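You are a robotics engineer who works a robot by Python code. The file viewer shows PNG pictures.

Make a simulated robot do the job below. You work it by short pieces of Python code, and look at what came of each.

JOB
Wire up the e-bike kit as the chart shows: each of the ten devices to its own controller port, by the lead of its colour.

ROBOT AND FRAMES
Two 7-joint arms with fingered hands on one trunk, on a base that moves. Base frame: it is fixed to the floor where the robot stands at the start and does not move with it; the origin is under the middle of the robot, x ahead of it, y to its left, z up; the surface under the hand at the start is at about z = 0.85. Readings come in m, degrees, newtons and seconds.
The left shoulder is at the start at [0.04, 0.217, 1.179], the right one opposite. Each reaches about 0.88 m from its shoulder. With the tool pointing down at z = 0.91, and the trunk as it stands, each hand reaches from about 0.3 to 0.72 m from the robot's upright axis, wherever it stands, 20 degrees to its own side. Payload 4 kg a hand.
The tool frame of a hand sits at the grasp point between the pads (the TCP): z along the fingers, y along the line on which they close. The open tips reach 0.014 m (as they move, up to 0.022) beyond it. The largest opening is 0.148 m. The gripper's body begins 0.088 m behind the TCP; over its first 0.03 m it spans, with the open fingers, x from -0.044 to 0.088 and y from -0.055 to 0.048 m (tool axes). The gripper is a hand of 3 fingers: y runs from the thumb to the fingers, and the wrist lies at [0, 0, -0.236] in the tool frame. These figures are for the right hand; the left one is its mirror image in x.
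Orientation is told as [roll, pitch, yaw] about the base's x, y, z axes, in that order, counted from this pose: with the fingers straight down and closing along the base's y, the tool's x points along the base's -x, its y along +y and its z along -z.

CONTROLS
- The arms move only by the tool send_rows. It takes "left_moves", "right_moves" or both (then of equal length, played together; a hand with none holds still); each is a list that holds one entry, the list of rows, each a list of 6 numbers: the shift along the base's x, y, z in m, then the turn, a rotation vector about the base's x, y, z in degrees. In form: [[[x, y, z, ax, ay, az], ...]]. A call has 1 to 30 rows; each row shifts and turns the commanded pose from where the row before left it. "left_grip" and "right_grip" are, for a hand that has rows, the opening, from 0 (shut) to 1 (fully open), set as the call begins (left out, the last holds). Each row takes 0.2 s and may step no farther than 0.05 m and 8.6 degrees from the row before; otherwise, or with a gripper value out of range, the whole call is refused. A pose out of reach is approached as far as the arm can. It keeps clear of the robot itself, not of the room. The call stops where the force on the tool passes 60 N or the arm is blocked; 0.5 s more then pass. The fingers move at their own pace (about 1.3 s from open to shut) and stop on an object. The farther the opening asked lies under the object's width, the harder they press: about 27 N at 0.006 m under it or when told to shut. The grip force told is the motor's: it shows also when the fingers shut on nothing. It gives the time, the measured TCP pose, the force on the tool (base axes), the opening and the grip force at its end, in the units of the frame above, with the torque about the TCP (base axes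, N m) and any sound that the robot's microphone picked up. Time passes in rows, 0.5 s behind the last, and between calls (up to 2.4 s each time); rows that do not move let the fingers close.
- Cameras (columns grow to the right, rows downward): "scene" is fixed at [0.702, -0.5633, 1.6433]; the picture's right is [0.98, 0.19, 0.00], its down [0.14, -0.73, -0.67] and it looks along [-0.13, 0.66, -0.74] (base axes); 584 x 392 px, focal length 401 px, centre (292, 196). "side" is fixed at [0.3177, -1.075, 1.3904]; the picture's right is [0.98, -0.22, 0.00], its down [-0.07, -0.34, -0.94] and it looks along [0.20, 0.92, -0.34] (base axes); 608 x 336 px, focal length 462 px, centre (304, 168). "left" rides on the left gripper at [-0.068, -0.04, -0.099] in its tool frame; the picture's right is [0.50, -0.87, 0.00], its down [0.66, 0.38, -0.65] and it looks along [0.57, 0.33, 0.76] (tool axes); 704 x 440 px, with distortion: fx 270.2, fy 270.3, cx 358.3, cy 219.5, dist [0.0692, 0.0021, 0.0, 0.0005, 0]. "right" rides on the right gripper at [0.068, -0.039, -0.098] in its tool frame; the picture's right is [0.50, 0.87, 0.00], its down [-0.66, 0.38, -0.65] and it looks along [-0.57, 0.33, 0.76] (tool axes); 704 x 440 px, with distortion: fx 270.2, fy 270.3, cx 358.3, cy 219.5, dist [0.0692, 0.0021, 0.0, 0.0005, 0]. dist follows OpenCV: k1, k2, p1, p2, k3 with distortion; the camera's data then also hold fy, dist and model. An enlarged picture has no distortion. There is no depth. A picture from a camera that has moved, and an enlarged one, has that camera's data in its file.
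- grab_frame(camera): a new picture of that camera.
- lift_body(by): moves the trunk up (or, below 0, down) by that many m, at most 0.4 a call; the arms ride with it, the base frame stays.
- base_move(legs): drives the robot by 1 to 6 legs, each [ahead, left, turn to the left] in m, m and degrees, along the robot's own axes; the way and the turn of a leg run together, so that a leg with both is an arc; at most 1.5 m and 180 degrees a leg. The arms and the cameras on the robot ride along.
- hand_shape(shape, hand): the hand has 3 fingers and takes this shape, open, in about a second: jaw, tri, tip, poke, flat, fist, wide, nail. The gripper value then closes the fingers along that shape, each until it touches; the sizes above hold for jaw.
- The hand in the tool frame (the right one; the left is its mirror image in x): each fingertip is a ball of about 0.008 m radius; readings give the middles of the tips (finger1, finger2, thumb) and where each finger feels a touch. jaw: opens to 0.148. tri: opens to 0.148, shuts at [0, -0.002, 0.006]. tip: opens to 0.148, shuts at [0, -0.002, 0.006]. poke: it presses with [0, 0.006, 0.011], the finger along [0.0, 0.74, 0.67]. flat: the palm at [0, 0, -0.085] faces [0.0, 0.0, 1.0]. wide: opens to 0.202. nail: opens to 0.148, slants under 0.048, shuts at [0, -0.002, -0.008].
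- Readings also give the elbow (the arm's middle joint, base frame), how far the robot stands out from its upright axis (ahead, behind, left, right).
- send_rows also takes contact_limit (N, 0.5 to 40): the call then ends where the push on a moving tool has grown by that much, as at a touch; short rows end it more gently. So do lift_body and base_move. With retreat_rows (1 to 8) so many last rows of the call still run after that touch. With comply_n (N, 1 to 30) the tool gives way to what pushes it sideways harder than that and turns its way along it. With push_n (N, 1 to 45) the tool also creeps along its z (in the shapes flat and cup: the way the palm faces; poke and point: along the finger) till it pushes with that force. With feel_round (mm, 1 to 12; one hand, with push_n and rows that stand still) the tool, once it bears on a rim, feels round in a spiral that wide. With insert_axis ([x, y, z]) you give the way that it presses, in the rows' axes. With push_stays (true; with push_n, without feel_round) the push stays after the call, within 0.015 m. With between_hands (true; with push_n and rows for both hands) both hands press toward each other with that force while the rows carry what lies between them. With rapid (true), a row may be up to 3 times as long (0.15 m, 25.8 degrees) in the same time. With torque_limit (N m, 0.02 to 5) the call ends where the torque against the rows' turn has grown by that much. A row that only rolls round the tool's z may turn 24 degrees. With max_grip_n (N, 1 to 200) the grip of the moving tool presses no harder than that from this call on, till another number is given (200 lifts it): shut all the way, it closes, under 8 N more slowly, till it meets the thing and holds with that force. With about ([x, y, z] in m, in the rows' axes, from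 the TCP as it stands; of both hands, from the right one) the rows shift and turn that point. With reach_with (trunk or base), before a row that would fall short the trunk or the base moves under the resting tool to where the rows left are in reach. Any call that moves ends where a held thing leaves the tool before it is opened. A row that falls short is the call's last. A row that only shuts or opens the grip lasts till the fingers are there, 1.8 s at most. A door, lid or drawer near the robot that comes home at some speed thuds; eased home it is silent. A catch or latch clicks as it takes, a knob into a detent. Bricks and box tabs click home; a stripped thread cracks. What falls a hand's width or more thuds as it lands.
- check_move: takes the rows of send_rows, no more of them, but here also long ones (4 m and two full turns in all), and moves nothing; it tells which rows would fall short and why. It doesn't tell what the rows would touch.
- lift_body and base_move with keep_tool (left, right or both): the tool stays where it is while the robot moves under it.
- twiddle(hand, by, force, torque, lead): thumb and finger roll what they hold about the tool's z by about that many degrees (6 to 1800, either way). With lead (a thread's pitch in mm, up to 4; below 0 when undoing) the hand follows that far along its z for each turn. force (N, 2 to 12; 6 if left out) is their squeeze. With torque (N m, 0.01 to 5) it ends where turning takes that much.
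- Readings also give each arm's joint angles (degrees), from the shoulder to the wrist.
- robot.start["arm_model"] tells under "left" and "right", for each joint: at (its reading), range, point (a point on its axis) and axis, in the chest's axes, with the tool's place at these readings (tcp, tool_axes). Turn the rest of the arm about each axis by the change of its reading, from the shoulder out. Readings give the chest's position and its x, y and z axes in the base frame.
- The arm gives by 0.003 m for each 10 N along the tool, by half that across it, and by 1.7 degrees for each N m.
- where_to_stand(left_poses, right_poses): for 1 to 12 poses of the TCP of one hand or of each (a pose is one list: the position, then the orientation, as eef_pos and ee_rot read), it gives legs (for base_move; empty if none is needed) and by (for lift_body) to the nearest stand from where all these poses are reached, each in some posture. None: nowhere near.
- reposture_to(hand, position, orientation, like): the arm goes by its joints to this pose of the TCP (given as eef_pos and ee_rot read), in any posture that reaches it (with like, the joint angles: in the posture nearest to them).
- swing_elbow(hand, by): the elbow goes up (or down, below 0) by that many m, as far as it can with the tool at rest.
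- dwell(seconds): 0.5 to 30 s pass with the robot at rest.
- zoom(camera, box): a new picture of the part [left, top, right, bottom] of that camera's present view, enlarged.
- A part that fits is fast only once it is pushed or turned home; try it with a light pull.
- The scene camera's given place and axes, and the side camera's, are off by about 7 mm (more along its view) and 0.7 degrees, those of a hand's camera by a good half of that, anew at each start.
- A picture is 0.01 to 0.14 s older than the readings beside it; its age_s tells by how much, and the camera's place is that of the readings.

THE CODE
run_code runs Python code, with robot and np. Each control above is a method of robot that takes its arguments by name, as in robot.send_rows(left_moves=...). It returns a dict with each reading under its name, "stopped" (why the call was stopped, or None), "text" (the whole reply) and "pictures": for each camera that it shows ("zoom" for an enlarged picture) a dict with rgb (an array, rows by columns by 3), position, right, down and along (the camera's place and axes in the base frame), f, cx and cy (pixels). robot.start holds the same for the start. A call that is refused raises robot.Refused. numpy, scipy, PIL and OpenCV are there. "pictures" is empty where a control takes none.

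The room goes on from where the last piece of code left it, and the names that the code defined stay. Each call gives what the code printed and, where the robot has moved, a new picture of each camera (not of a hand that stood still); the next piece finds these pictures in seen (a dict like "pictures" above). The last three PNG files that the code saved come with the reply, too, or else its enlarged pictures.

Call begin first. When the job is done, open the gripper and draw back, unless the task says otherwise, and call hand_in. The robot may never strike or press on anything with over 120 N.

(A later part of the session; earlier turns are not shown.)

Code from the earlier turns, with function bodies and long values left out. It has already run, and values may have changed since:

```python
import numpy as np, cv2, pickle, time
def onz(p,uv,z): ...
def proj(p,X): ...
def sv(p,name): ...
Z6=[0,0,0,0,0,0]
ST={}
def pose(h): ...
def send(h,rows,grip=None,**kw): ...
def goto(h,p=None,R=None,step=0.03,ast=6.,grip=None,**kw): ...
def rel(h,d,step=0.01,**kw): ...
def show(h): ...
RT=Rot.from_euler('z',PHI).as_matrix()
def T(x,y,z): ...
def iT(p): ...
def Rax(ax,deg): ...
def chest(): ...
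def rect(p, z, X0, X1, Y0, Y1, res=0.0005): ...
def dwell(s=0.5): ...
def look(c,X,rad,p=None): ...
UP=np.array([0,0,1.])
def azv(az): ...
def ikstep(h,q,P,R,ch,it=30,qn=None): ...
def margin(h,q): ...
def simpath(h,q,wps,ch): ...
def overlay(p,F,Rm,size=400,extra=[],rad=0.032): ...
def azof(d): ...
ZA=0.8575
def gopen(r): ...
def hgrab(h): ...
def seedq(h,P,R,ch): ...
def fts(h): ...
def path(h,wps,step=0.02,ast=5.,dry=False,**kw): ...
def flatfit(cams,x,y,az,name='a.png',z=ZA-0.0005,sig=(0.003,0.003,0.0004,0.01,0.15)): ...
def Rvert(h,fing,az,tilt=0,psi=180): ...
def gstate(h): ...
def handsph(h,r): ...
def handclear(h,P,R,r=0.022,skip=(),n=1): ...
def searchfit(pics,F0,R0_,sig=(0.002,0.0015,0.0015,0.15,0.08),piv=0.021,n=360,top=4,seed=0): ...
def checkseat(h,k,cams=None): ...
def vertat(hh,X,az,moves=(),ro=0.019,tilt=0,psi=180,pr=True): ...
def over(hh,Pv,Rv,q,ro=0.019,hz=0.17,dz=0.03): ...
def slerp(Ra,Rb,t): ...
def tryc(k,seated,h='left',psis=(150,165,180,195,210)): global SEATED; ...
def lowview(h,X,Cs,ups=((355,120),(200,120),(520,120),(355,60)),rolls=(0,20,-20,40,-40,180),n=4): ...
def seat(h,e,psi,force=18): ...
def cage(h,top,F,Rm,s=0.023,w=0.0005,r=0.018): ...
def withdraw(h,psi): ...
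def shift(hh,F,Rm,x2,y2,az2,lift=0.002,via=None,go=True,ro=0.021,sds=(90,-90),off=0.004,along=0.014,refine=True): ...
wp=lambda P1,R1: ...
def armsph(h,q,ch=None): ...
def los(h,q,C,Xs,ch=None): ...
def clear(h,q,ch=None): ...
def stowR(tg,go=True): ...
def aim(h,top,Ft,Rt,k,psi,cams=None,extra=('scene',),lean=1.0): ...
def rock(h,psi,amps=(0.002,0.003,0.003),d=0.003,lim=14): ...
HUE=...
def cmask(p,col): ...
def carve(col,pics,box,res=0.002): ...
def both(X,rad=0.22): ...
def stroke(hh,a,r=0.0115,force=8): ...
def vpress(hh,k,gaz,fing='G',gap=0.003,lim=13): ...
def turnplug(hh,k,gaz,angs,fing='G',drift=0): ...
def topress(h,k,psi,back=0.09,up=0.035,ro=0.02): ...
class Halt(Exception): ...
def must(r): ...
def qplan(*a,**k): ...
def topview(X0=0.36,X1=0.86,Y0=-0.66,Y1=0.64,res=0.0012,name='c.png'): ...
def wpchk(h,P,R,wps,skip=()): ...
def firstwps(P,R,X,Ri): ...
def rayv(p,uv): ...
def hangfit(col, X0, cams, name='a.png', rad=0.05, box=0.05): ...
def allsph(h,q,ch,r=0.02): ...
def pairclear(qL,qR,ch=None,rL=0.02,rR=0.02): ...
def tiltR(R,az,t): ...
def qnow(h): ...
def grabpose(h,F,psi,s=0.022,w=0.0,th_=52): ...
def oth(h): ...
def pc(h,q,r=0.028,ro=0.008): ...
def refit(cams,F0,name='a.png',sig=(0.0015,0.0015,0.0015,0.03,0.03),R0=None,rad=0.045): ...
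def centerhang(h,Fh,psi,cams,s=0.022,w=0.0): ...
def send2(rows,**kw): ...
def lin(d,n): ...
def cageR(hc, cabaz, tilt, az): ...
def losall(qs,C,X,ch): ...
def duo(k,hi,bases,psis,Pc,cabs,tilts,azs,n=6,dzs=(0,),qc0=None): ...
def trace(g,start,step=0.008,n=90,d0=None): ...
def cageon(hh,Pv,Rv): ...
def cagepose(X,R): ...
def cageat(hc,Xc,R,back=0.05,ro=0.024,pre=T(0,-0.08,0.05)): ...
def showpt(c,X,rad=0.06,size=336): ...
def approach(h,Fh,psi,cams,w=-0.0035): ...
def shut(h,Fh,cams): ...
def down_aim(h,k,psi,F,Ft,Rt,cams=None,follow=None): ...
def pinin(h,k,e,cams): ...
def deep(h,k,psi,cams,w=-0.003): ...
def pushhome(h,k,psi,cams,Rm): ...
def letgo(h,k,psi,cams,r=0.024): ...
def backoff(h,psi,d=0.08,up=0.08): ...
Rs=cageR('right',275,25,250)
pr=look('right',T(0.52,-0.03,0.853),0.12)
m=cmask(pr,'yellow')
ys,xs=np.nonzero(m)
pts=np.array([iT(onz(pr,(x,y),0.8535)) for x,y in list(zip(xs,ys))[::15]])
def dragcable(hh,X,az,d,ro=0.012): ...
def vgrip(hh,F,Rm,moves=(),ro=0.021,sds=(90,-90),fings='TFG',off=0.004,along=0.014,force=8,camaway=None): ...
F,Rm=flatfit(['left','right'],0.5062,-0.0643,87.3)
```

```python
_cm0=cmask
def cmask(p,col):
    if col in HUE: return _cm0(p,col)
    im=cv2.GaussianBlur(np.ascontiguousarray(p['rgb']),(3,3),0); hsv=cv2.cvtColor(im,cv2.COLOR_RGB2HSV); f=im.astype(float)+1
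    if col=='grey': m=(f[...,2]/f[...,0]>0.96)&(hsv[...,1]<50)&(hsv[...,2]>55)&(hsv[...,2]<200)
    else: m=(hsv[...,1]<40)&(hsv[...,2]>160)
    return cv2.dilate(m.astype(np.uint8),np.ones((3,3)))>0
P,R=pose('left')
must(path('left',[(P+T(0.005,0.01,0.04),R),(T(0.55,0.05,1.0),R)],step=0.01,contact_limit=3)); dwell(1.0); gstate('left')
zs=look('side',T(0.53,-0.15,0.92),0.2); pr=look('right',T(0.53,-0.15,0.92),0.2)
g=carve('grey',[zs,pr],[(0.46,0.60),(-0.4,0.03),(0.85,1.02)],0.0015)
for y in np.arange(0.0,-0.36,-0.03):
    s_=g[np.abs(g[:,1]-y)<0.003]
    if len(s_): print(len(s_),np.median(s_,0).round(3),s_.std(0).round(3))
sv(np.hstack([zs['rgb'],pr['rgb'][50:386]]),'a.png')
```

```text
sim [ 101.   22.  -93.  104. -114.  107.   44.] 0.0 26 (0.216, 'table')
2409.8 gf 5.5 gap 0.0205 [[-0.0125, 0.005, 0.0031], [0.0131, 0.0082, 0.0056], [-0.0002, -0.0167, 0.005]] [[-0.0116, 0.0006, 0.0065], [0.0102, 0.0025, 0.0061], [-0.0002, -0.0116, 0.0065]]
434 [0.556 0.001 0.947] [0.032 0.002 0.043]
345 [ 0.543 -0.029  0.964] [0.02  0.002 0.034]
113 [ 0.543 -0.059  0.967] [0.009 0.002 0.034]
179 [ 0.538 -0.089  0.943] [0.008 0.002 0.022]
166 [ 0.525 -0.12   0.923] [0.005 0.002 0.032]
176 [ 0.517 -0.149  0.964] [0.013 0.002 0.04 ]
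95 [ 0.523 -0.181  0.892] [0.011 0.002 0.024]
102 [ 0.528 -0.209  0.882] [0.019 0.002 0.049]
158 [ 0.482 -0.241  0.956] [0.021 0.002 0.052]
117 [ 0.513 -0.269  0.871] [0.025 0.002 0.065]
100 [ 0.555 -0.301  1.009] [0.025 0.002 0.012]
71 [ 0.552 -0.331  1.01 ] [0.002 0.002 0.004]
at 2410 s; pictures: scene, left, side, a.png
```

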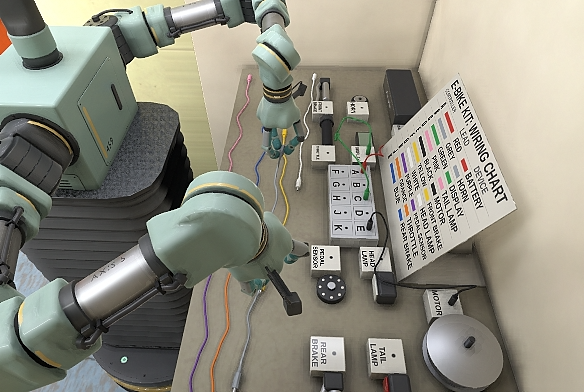

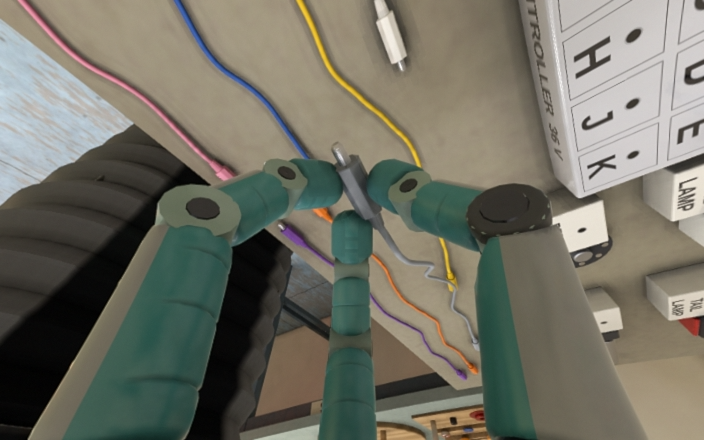

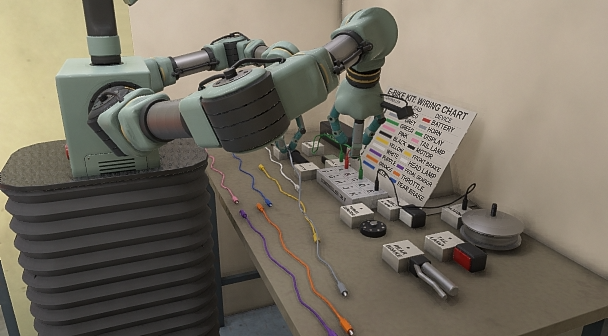

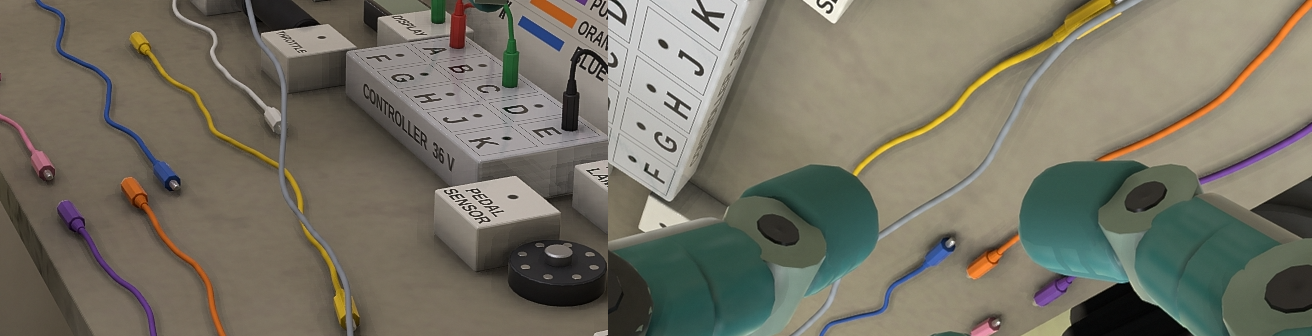

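```python
Xc=T(0.524,-0.135,0.912); Rcg=cageR('right',268,28,265); P=cagepose(Xc,Rcg); q,e_=ikstep('right',qnow('right'),P,Rcg,chest()); print(q.round(0),pc('right',q,0.024,0.014),clear('right',q),handclear('right',P,Rcg,0.024))
must(path('right',[(P-0.10*Rcg[:,2],Rcg),(P-0.035*Rcg[:,2],Rcg)],step=0.02)); dwell()
def locate(col,cams,Xc,t,box=0.035):
    pics=[look(c,Xc,0.07) for c in cams]; x=iT(Xc); g=carve(col,pics,[(x[0]-box,x[0]+box),(x[1]-box,x[1]+box),(max(0.853,x[2]-box),x[2]+box)],0.001)
    W=g@RT.T; s_=(W-Xc)@t; m=np.abs(s_)<0.004; c=np.median(W[m],0); print('cable',iT(c),m.sum(),(W[m].std(0)*1000).round(1)); return c
Xc2=locate('grey',['right','side','left'],Xc,Rcg[:,0])
sv(np.hstack([showpt(c,Xc2,0.06,300) for c in ('right','side','left')]),'a.png')
```

```text
[  93.   51. -105.  120. -102.   60.   51.] (0.12, 'f1k2', 'f2k2') (0.189, 'table') (0.0668, 'Tk1', 'PED')
sim [  95.   55. -101.  121.  -99.   66.   47.] 0.0 23 (0.221, 'table')
cable [ 0.5327 -0.1476  0.937 ] 49 [11.4 11.4 23.4]
at 2414 s; pictures: scene, right, side, a.png
```

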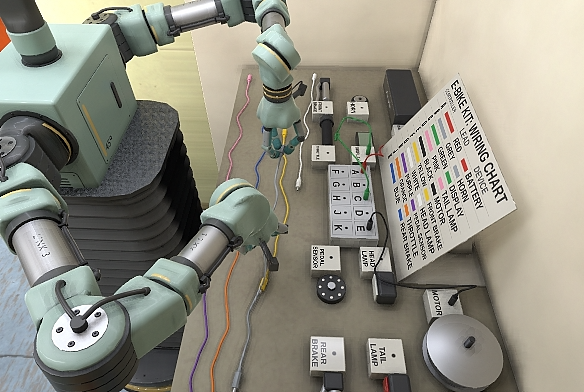

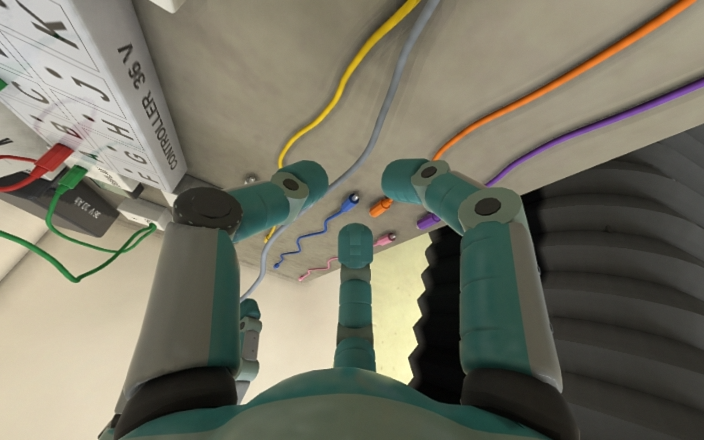

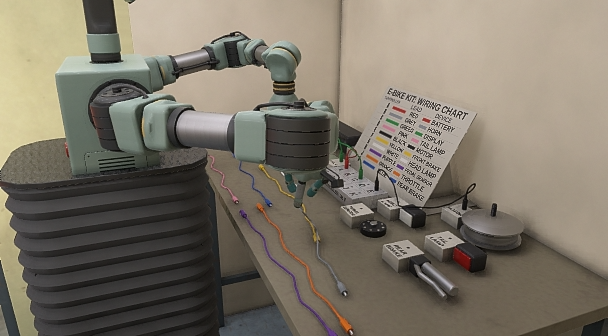

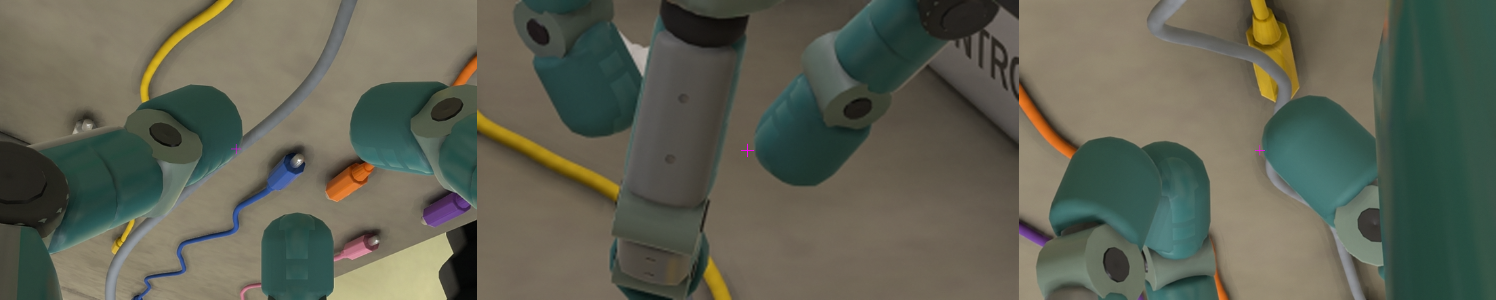

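```python
def showpts(c,Xs,rad=0.06,size=400):
    z=look(c,Xs[0],rad); im=np.ascontiguousarray(z['rgb']).copy()
    for X,col in zip(Xs,[(255,0,255),(255,0,0),(0,255,0),(0,0,255),(255,255,0)]):
        uv=proj(z,X[None])[0]; cv2.drawMarker(im,(int(uv[0]),int(uv[1])),col,cv2.MARKER_CROSS,12,2)
    H_,W_=im.shape[:2]; return cv2.resize(im,(int(W_*size/H_),size))
Xs=[Xc,Xc+T(0.01,0,0),Xc+T(0,0.02,0.01),Xc+T(0,0,0.01)]
sv(np.hstack([showpts(c,Xs) for c in ('right','left')]),'a.png'); gstate('left')
```

```text
2414.2 gf 5.7 gap 0.0205 [[-0.0125, 0.005, 0.0031], [0.0131, 0.0082, 0.0056], [-0.0002, -0.0167, 0.005]] [[-0.0122, -0.0001, 0.0057], [0.0099, 0.0019, 0.006], [0.0008, -0.0107, 0.0058]]
at 2414 s; pictures: a.png
```

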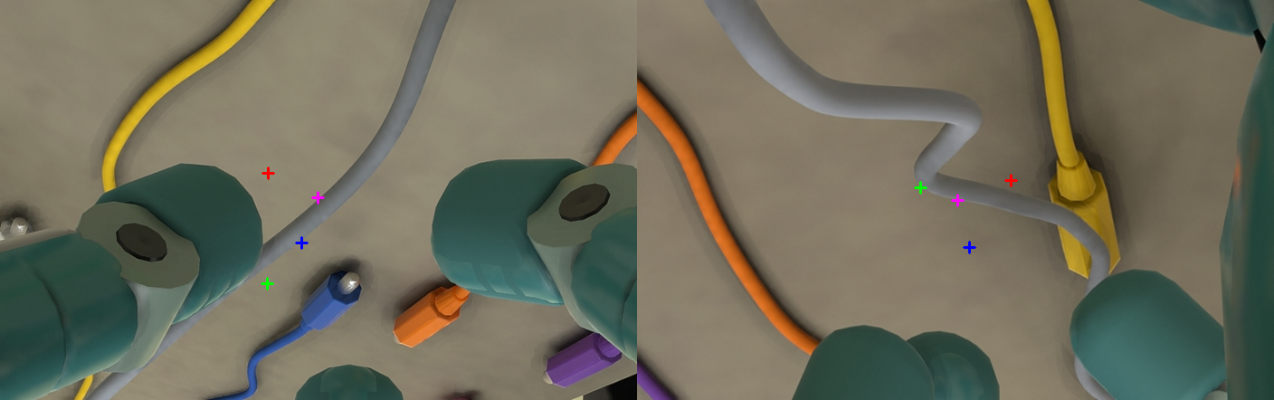

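```python
cageon('right',P,Rcg)
z1=showpt('right',pose('right')[0],0.04)
PL2,RL2=pose('left'); must(path('left',[(T(0.545,0.04,0.88),RL2)],step=0.012,contact_limit=2.5))
send('left',[Z6]*4,grip=gopen(0.028)); must(rel('left',T(0.0,0.04,0.12),step=0.015,contact_limit=2.5)); dwell()
sv(z1,'a.png')
```

```text
at [-1.   0.8  0.8]
2418.7 gf 5.1 gap 0.0001 [[0.0091, 0.0047, 0.0072], [-0.0067, 0.0045, 0.0096], [0.0006, -0.0079, 0.0079]] None
sim [  87.   20.  -98.  105. -125.   99.   51.] 0.0 37 (0.184, 'table')
at 2432 s; pictures: scene, right, left, side, a.png
```

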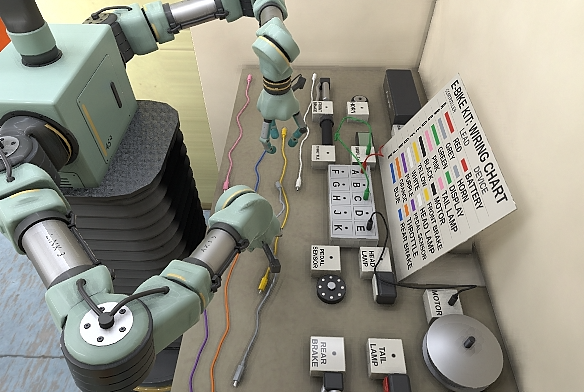

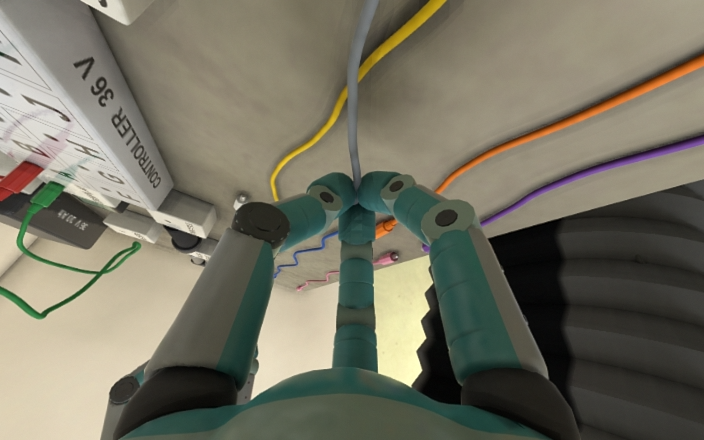

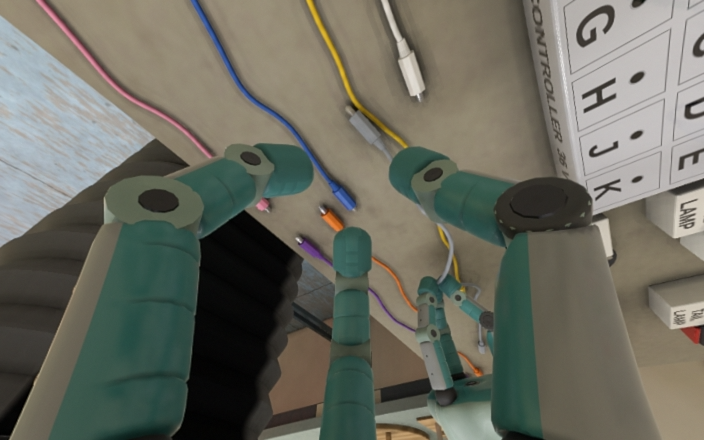

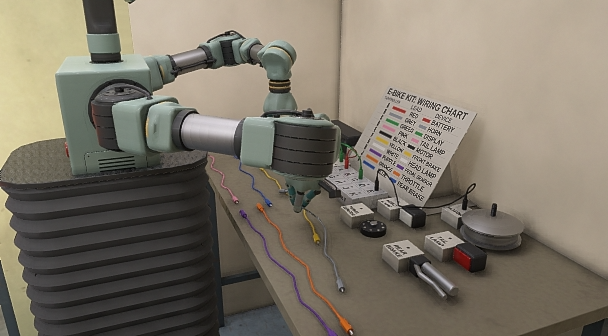

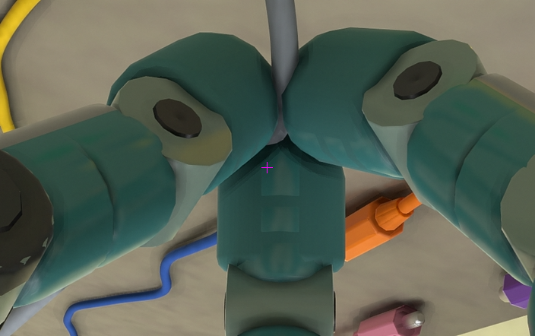

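```python
gstate('right')
must(rel('right',T(0.02,0,0.05),step=0.01,contact_limit=2.5)); dwell(5.0); gstate('right')
Pq=pose('right')[0]
sv(np.hstack([showpt('right',Pq,0.025),showpt('left',Pq,0.03),showpt('side',Pq,0.04)]),'a.png')
```

```text
2431.8 gf 4.8 gap 0.0001 [[0.0091, 0.0047, 0.0072], [-0.0067, 0.0045, 0.0096], [0.0006, -0.0079, 0.0079]] None
2439.5 gf 4.6 gap 0.0001 [[0.0091, 0.0047, 0.0072], [-0.0067, 0.0045, 0.0096], [0.0006, -0.0079, 0.0079]] None
at 2440 s; pictures: scene, right, side, a.png
```

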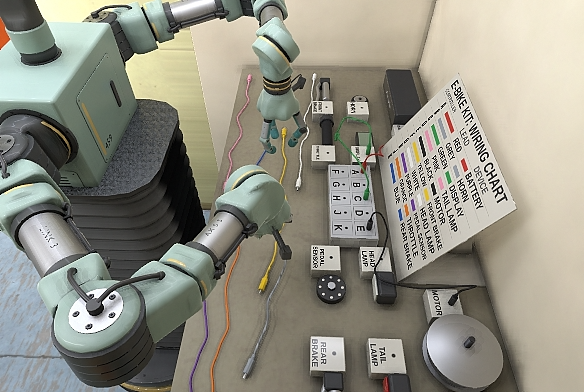

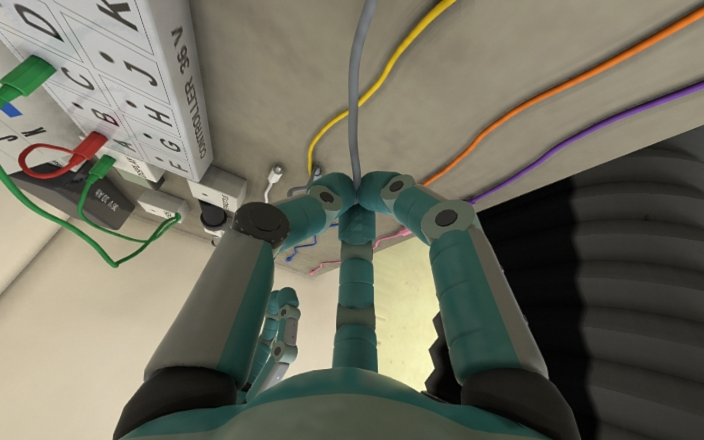

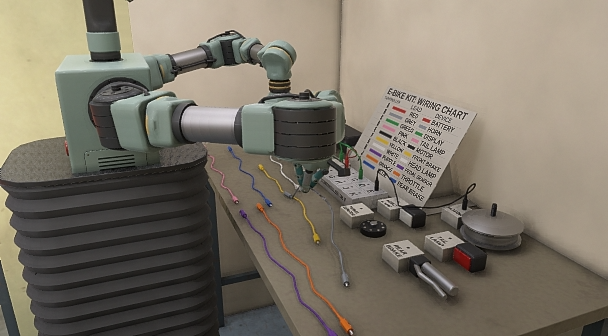

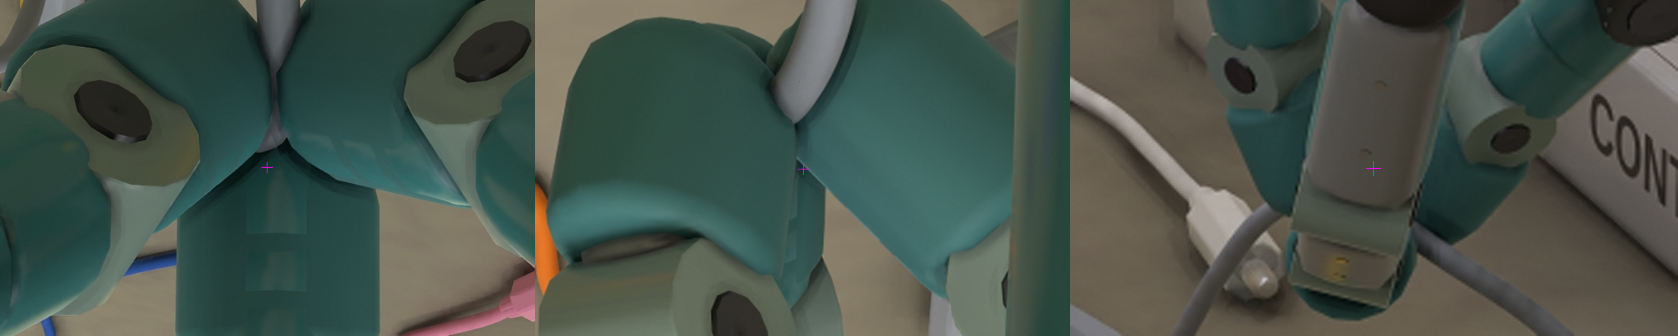

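```python
def cmask(p,col):
    if col in HUE: return _cm0(p,col)
    im=cv2.GaussianBlur(np.ascontiguousarray(p['rgb']),(3,3),0); hsv=cv2.cvtColor(im,cv2.COLOR_RGB2HSV); f=im.astype(float)+1
    notteal=(f[...,1]/f[...,0]<1.12)
    if col=='grey': m=(f[...,2]/f[...,0]>0.96)&(f[...,2]/f[...,1]>0.985)&(hsv[...,1]<50)&(hsv[...,2]>55)&(hsv[...,2]<200)&notteal
    else: m=(hsv[...,1]<40)&(hsv[...,2]>160)&notteal
    m=cv2.morphologyEx(m.astype(np.uint8),cv2.MORPH_OPEN,np.ones((3,3)))
    return cv2.dilate(m,np.ones((3,3)))>0
X_=T(0.54,-0.05,0.92); pics=[look(c,X_,0.12) for c in ('left','side','scene')]
g=carve('grey',pics[:2],[(0.49,0.60),(-0.13,0.05),(0.85,0.98)],0.0012)
for y in np.arange(0.02,-0.12,-0.02):
    s_=g[np.abs(g[:,1]-y)<0.003]
    if len(s_): print(len(s_),np.median(s_,0).round(3),s_.std(0).round(3))
sv(np.hstack([p['rgb'][:336,100:520] for p in pics]),'a.png'); print(iT(pose('right')[0]))
```

```text
9 [ 0.56  -0.039  0.912] [0.004 0.001 0.012]
48 [ 0.568 -0.06   0.957] [0.001 0.002 0.002]
55 [ 0.56  -0.08   0.964] [0.002 0.002 0.008]
61 [ 0.564 -0.1    0.93 ] [0.002 0.002 0.006]
[ 0.5404 -0.1345  0.9593]
at 2440 s; pictures: a.png
```

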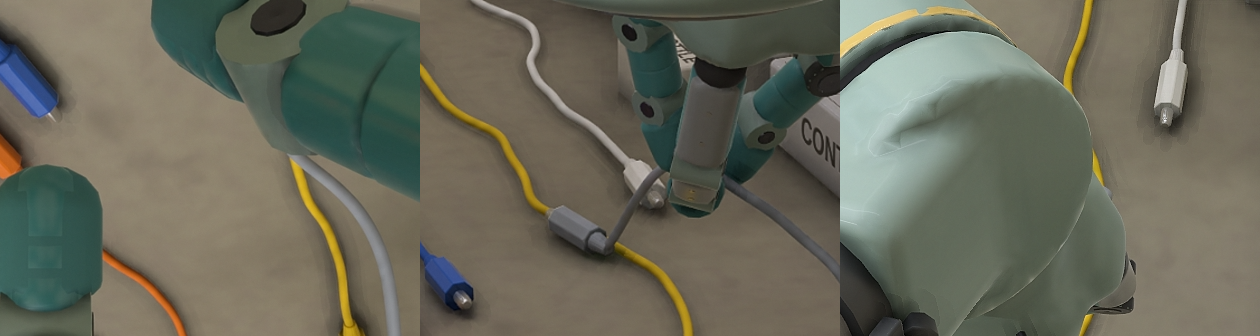

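```python
P,R=pose('right')
must(path('right',[(T(0.60,-0.17,0.99),R),(T(0.61,-0.20,0.97),R),(T(0.595,-0.25,0.95),R)],step=0.008,contact_limit=2.5)); dwell(1.5); gstate('right')
sv(np.hstack([rect(look('left',T(0.58,-0.06,0.86),0.12),ZA,0.48,0.68,-0.18,0.08,0.0005),rect(look('side',T(0.58,-0.06,0.86),0.15),ZA,0.48,0.68,-0.18,0.08,0.0005)]),'a.png')
```

```text
sim [  94.   58. -101.   98.  -88.   75.   14.] 0.0 34 (0.205, 'REAR')
2448.9 gf 4.7 gap 0.0001 [[0.0075, 0.0045, 0.0069], [-0.0067, 0.0045, 0.0096], [0.0006, -0.0079, 0.0079]] None
at 2449 s; pictures: scene, right, side, a.png
```

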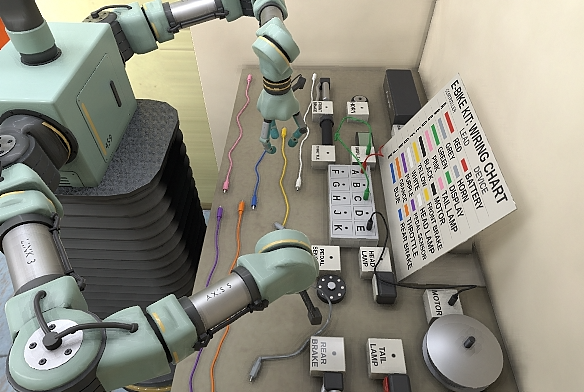

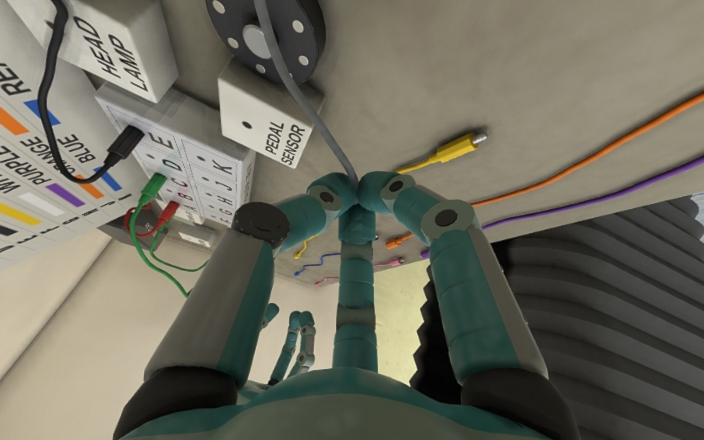

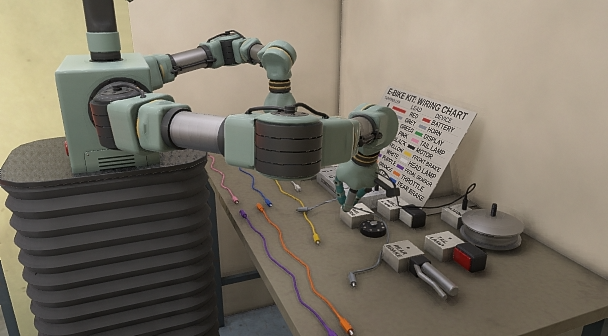

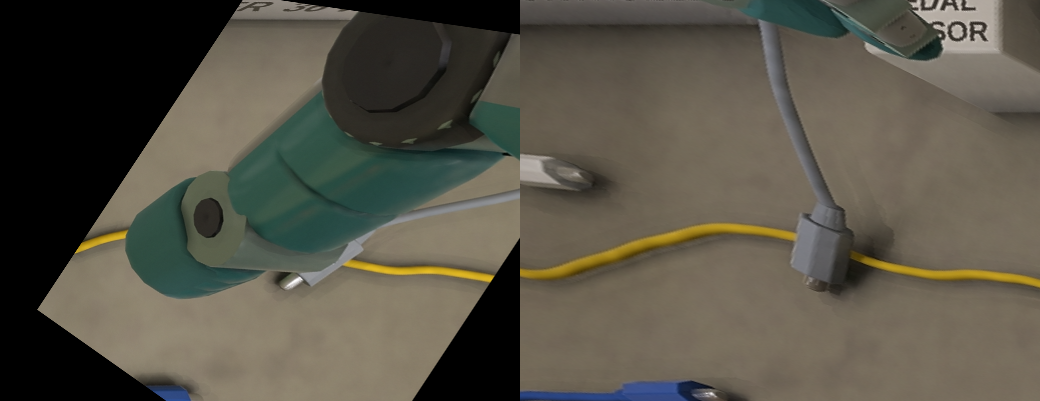

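```python
must(path('right',[(T(0.598,-0.30,0.92),R),(T(0.575,-0.33,0.885),R)],step=0.008,contact_limit=2.5))
send('right',[Z6]*3,grip=gopen(0.03)); must(rel('right',-0.06*R[:,2],step=0.01,contact_limit=2.5)); must(rel('right',T(0,-0.03,0.14),step=0.025)); dwell(1.0)
sv(np.hstack([rect(look('right',T(0.57,-0.2,0.86),0.25),ZA,0.46,0.68,-0.55,0.05,0.001),rect(look('side',T(0.57,-0.2,0.86),0.3),ZA,0.46,0.68,-0.55,0.05,0.001)]),'a.png')
```

```text
sim [  87.   66. -101.   93.  -86.   73.   -0.] 0.0 46 (0.159, 'REAR')
at 2461 s; pictures: scene, right, side, a.png
```

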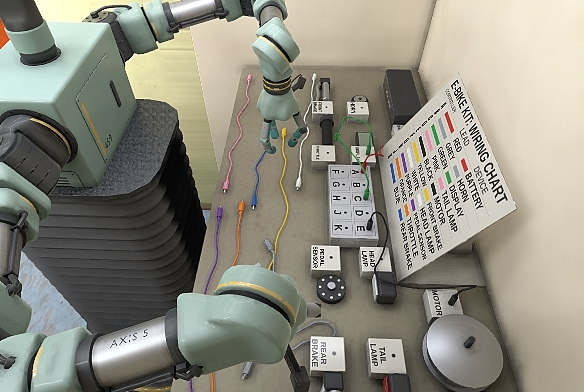

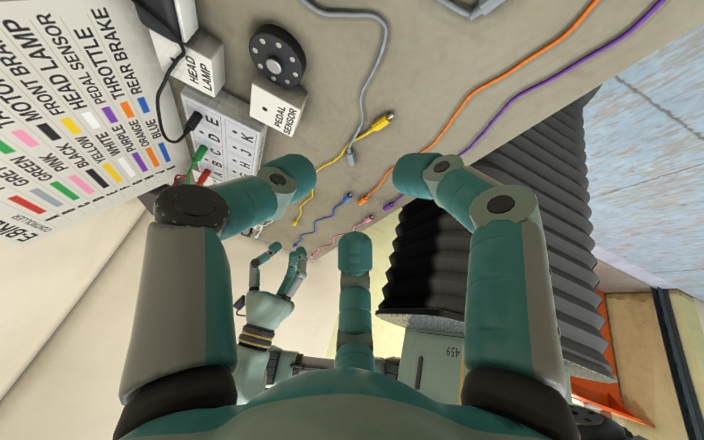

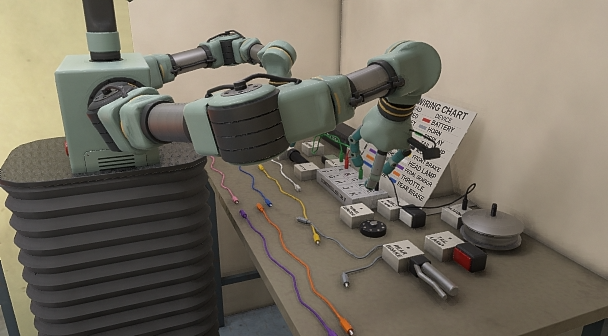

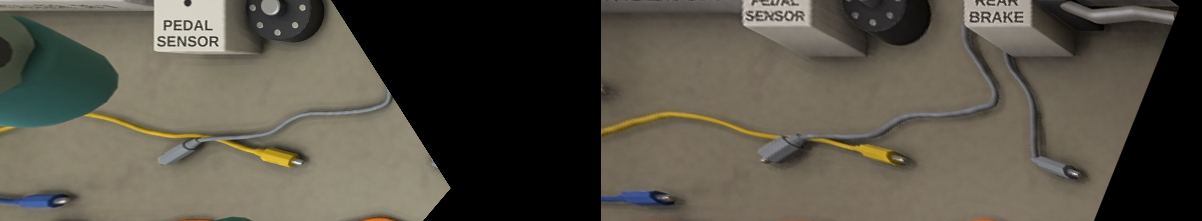

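```python
pr=look('side',T(0.55,-0.08,0.853),0.1); m=cmask(pr,'yellow'); ys,xs=np.nonzero(m)
pts=np.array([iT(onz(pr,(x,y),0.8535)) for x,y in list(zip(xs,ys))[::5]]); s_=pts[np.abs(pts[:,1]+0.075)<0.004]; xy=s_[:,0].mean(); print(xy)
P,R=pose('right'); must(path('right',[(T(0.58,-0.40,1.12),R)],step=0.03))
dragcable('left',T(xy,-0.075,0.8535),75,T(0.04,-0.005,0))
sv(np.hstack([rect(look('left',T(0.54,-0.13,0.86),0.1),ZA,0.46,0.64,-0.25,-0.02,0.0005),rect(look('side',T(0.54,-0.13,0.86),0.15),ZA,0.46,0.64,-0.25,-0.02,0.0005)]),'a.png')
```

```text
0.5568753005994826
sim [ 117.   65. -103.   78.  -93.  116.  -20.] 0.0 44 (0.301, 'table')
('T', -90, (0.0258, 'Tk2', 'ctrl')) [  84.    3.  -96.   87. -127.  100.   40.] (0.172, 'table')
sim [  88.    2.  -98.   87. -121.   98.   40.] 0.0 25 (0.184, 'cableE')
STOPPED: stopped in row 11 (left hand): the force on the tool changed by as much as was asked; the commanded pose now lies on the row's line, as far along as the tool got
0.8665 None
at 2478 s; pictures: scene, right, left, side, a.png
```

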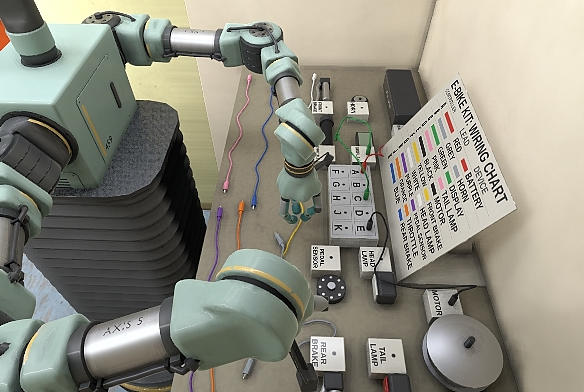

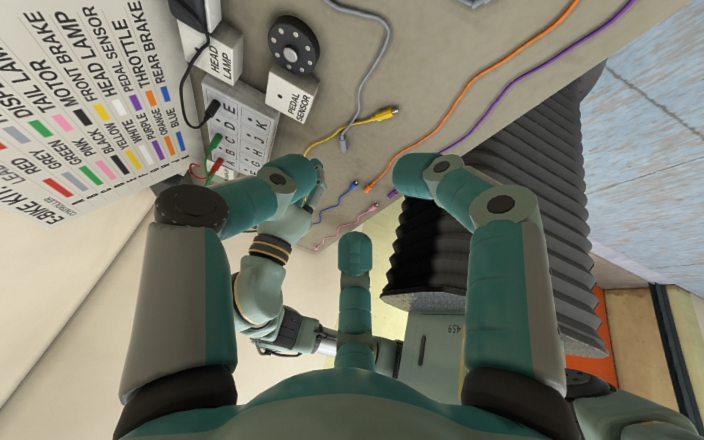

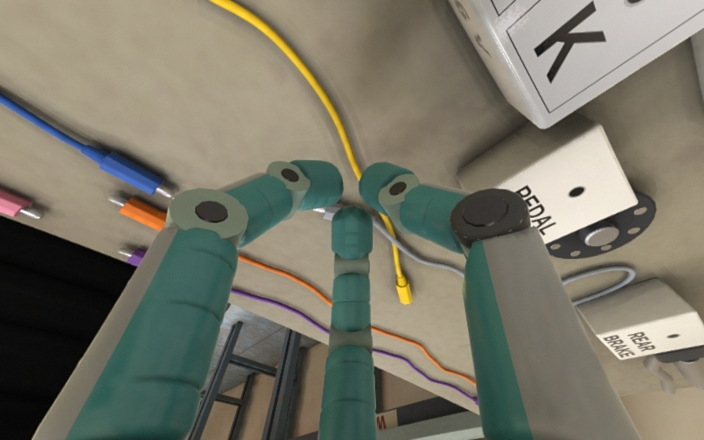

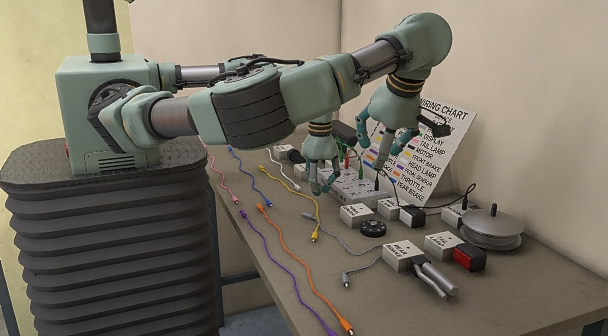

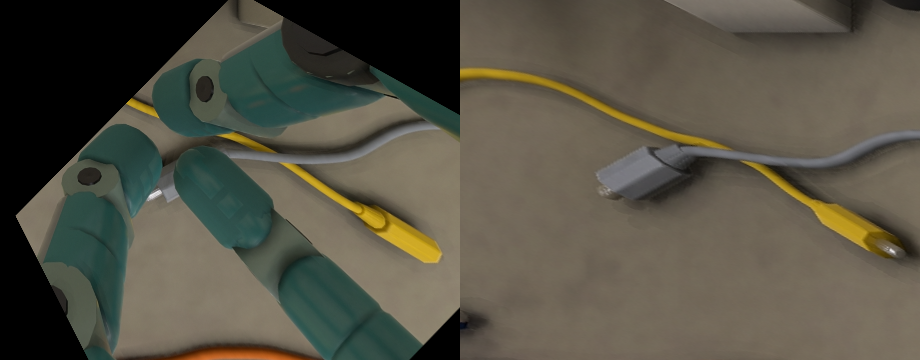

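```python
F,Rm=flatfit(['side','right','scene'],0.543,-0.10,118)
vgrip('left',F,Rm,moves=[T(0.0,0.2,0.14)],camaway=azv(90),sds=(-90,))
P,R=pose('left'); R2=Rax(UP,90-azof(Rm[:,0]))@R
must(path('left',[(P+T(0,0.02,0.05),R),(T(0.55,0.10,1.0),R2)],step=0.01,contact_limit=3)); dwell(1.5); gstate('left')
def cableprof(col,cams,X_,box,axis=1,vals=(),rad=0.15):
    pics=[look(c,X_,rad) for c in cams]; g=carve(col,pics,box,0.0015)
    for y in vals:
        s_=g[np.abs(g[:,axis]-y)<0.003]
        if len(s_): print(len(s_),np.median(s_,0).round(3),s_.std(0).round(3))
    sv(np.hstack([p['rgb'][:336,100:520] for p in pics]),'a.png'); return g
g=cableprof('grey',['side','right','scene'],T(0.55,-0.08,0.92),[(0.48,0.64),(-0.25,0.06),(0.855,1.0)],1,np.arange(0.04,-0.22,-0.02))
```

```text
flat [ 0.5466 -0.0996  0.8573] 119.1 186 [116, 59, 116]
('T', -90, (0.0549, 'Tl2', 'PED')) [  81.   -3.  -92.   81. -133.  106.   81.] (0.164, 'table') (0.194, 'arm', 'f2k1')
sim [  86.   -3.  -94.   82. -125.  103.   83.] 0.0 20 (0.187, 'cableE')
refine [-0.1  1.3  0. ] [103]
STOPPED: stopped in row 9 (left hand): the force on the tool changed by as much as was asked; the commanded pose now lies on the row's line, as far along as the tool got
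-0.0014009735050469763 [[-0.0171, 0.0087, 0.0146], [0.0185, 0.0067, 0.0145], None]
2490.3 gf 7.8 gap 0.017 [[-0.0085, 0.0064, 0.0041], [0.0071, 0.0068, 0.0033], [0.001, -0.0175, 0.0042]] [[-0.0083, 0.0016, 0.006], [0.0071, 0.0014, 0.0052], [0.0, -0.0127, 0.0079]]
2491.2 gf 7.6 gap 0.0161 [[-0.0085, 0.0064, 0.0041], [0.0071, 0.0068, 0.0033], [0.001, -0.0175, 0.0042]] [[-0.006, 0.0016, 0.0047], [0.0063, 0.0024, 0.0049], [0.0006, -0.0117, 0.0058]]
sim [ 102.   30.  -97.  108. -113.  104.   45.] 0.0 21 (0.183, 'wall')
2504.6 gf 8.0 gap 0.0161 [[-0.0068, 0.0065, 0.004], [0.0071, 0.0068, 0.0033], [0.001, -0.0175, 0.0042]] [[-0.0063, 0.0023, 0.0044], [0.0057, 0.0023, 0.0041], [-0.0002, -0.0106, 0.007]]
98 [0.549 0.019 0.945] [0.002 0.002 0.005]
80 [ 0.555 -0.001  0.93 ] [0.001 0.002 0.004]
79 [ 0.55  -0.019  0.919] [0.023 0.002 0.02 ]
64 [ 0.543 -0.041  0.913] [0.002 0.002 0.003]
54 [ 0.536 -0.059  0.91 ] [0.002 0.002 0.003]
79 [ 0.525 -0.08   0.904] [0.002 0.002 0.004]
92 [ 0.538 -0.1    0.886] [0.004 0.002 0.004]
75 [ 0.558 -0.121  0.873] [0.003 0.002 0.004]
57 [ 0.572 -0.139  0.864] [0.002 0.002 0.003]
16 [ 0.561 -0.2    0.996] [0.001 0.002 0.001]
at 2505 s; pictures: scene, left, side, b.png, a.png
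```

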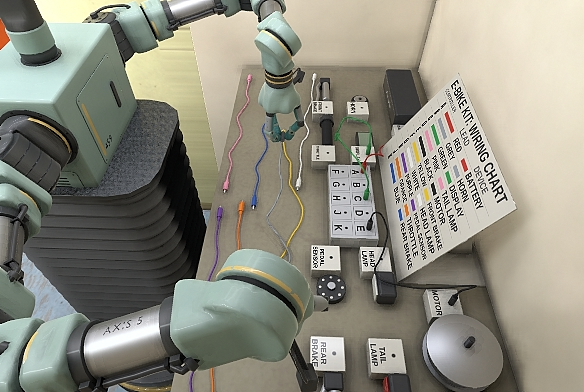

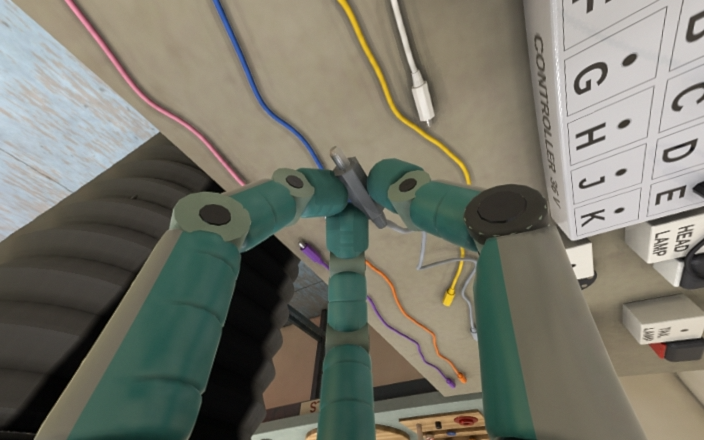

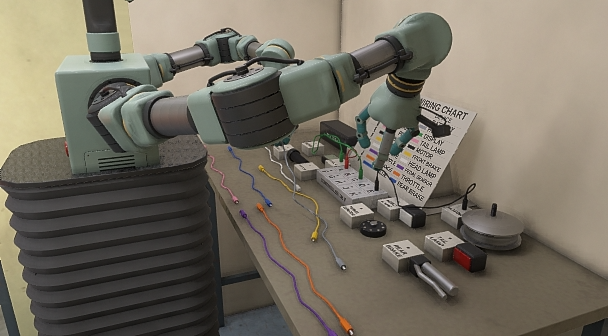

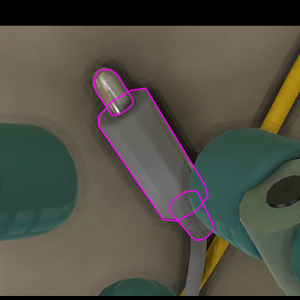

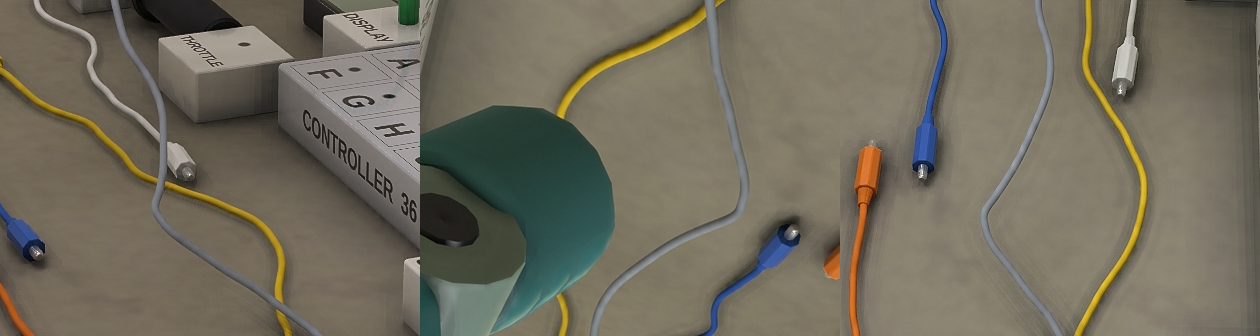

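```python
def cagepose(X,R): return X-R@np.array([0,-0.004,-0.009])
Xc=T(0.530,-0.078,0.904); Rcg=cageR('right',268,22,265); P=cagepose(Xc,Rcg); q,e_=ikstep('right',qnow('right'),P,Rcg,chest()); print(q.round(0),pc('right',q,0.026,0.014),clear('right',q),handclear('right',P,Rcg,0.026))
send('right',[Z6],grip=gopen(0.026))
must(path('right',[(T(0.54,-0.2,1.05),Rcg),(P-0.04*Rcg[:,2],Rcg)],step=0.02))
cageon('right',P,Rcg); dwell()
sv(np.hstack([showpt('right',pose('right')[0],0.035),showpt('left',pose('right')[0],0.04)]),'a.png')
```

```text
[  91.   38. -104.  118. -112.   65.   63.] (0.115, 'f1k1', 'f2k2') (0.184, 'table') (0.0752, 'Tk2', 'PED')
sim [  92.   42.  -98.  120. -109.   73.   59.] 0.0 24 (0.224, 'table')
at [-0.7 -1.9 -1.8]
2516.7 gf 4.7 gap 0.0 [[0.0045, 0.0036, 0.008], [-0.0055, 0.0043, 0.0082], [0.0003, -0.004, 0.0084]] None
at 2517 s; pictures: scene, right, side, a.png
```

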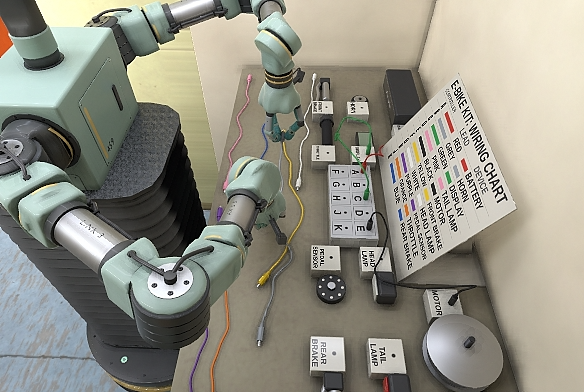

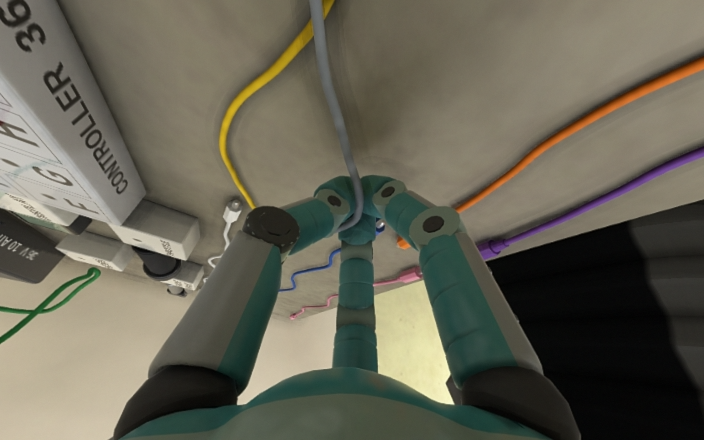

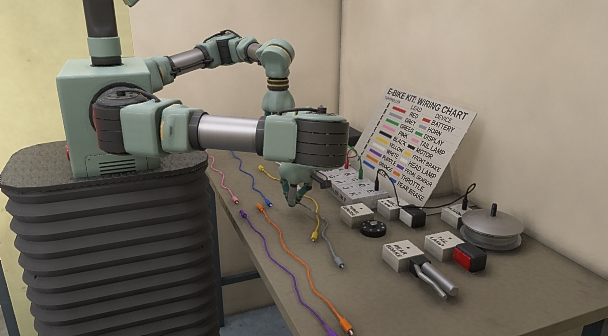

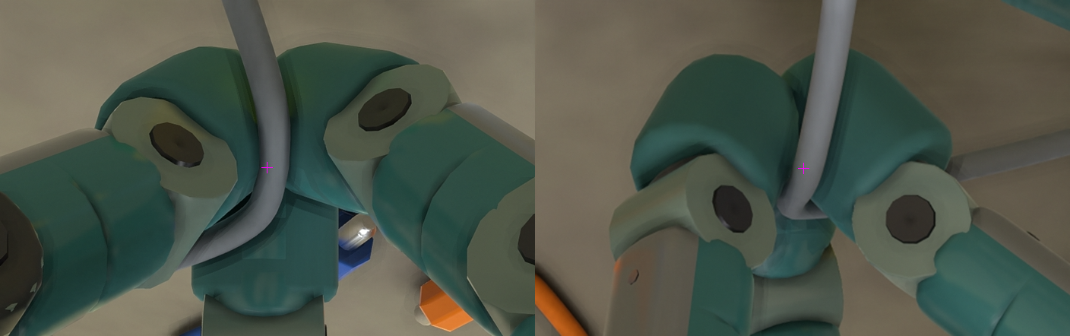

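```python
PL2,RL2=pose('left'); must(path('left',[(T(0.515,0.09,0.885),RL2)],step=0.012,contact_limit=2.5))
send('left',[Z6]*4,grip=gopen(0.028)); must(rel('left',T(0.0,0.05,0.13),step=0.015,contact_limit=2.5))
h='left';k='B';psi=168
Pg,Rg=grabpose(h,T(0.69,0.0,0.935),psi); P0=Pg+0.13*azv(psi)+0.06*UP+T(0,0.06,0); qg=seedq(h,Pg,Rg,chest()); q0,e_=ikstep(h,qg,P0,Rg,chest()); print(qg.round(0),q0.round(0),clear(h,q0))
Rh1=cageR('right',275,42,225)
must(path('right',[(T(0.57,-0.10,1.05),Rcg),(T(0.58,-0.12,1.17),slerp(Rcg,Rh1,0.5)),(T(0.60,-0.10,1.28),Rh1)],step=0.012,contact_limit=2.5)); dwell(2.0)
sv(np.hstack([showpt('side',T(0.6,-0.1,1.08),0.3),showpt('scene',T(0.6,-0.1,1.0),0.25)]),'a.png'); show('right')
```

```text
sim [  89.   29.  -98.  116. -125.   99.   57.] 0.0 28 (0.187, 'wall')
[ 107.   15. -118.  106. -142.   69. -104.] [ 121.   29. -119.  140. -145.   80.  -96.] (0.182, 'wall')
sim [125.  41. -84. 103. -98.  86.  39.] 0.0 27 (0.295, 'table')
right p [0.6095, -0.0048, 1.2802] rpy [-34.5, -25.3, 111.9] F [0.1, -0.6, -0.8] gap 0.0 gf 5.3 q [125.5, 41.8, -83.5, 103.5, -97.9, 86.8, 39.1] elb [0.4393, -0.3736, 1.3404]
at 2550 s; pictures: scene, right, left, side, a.png
```

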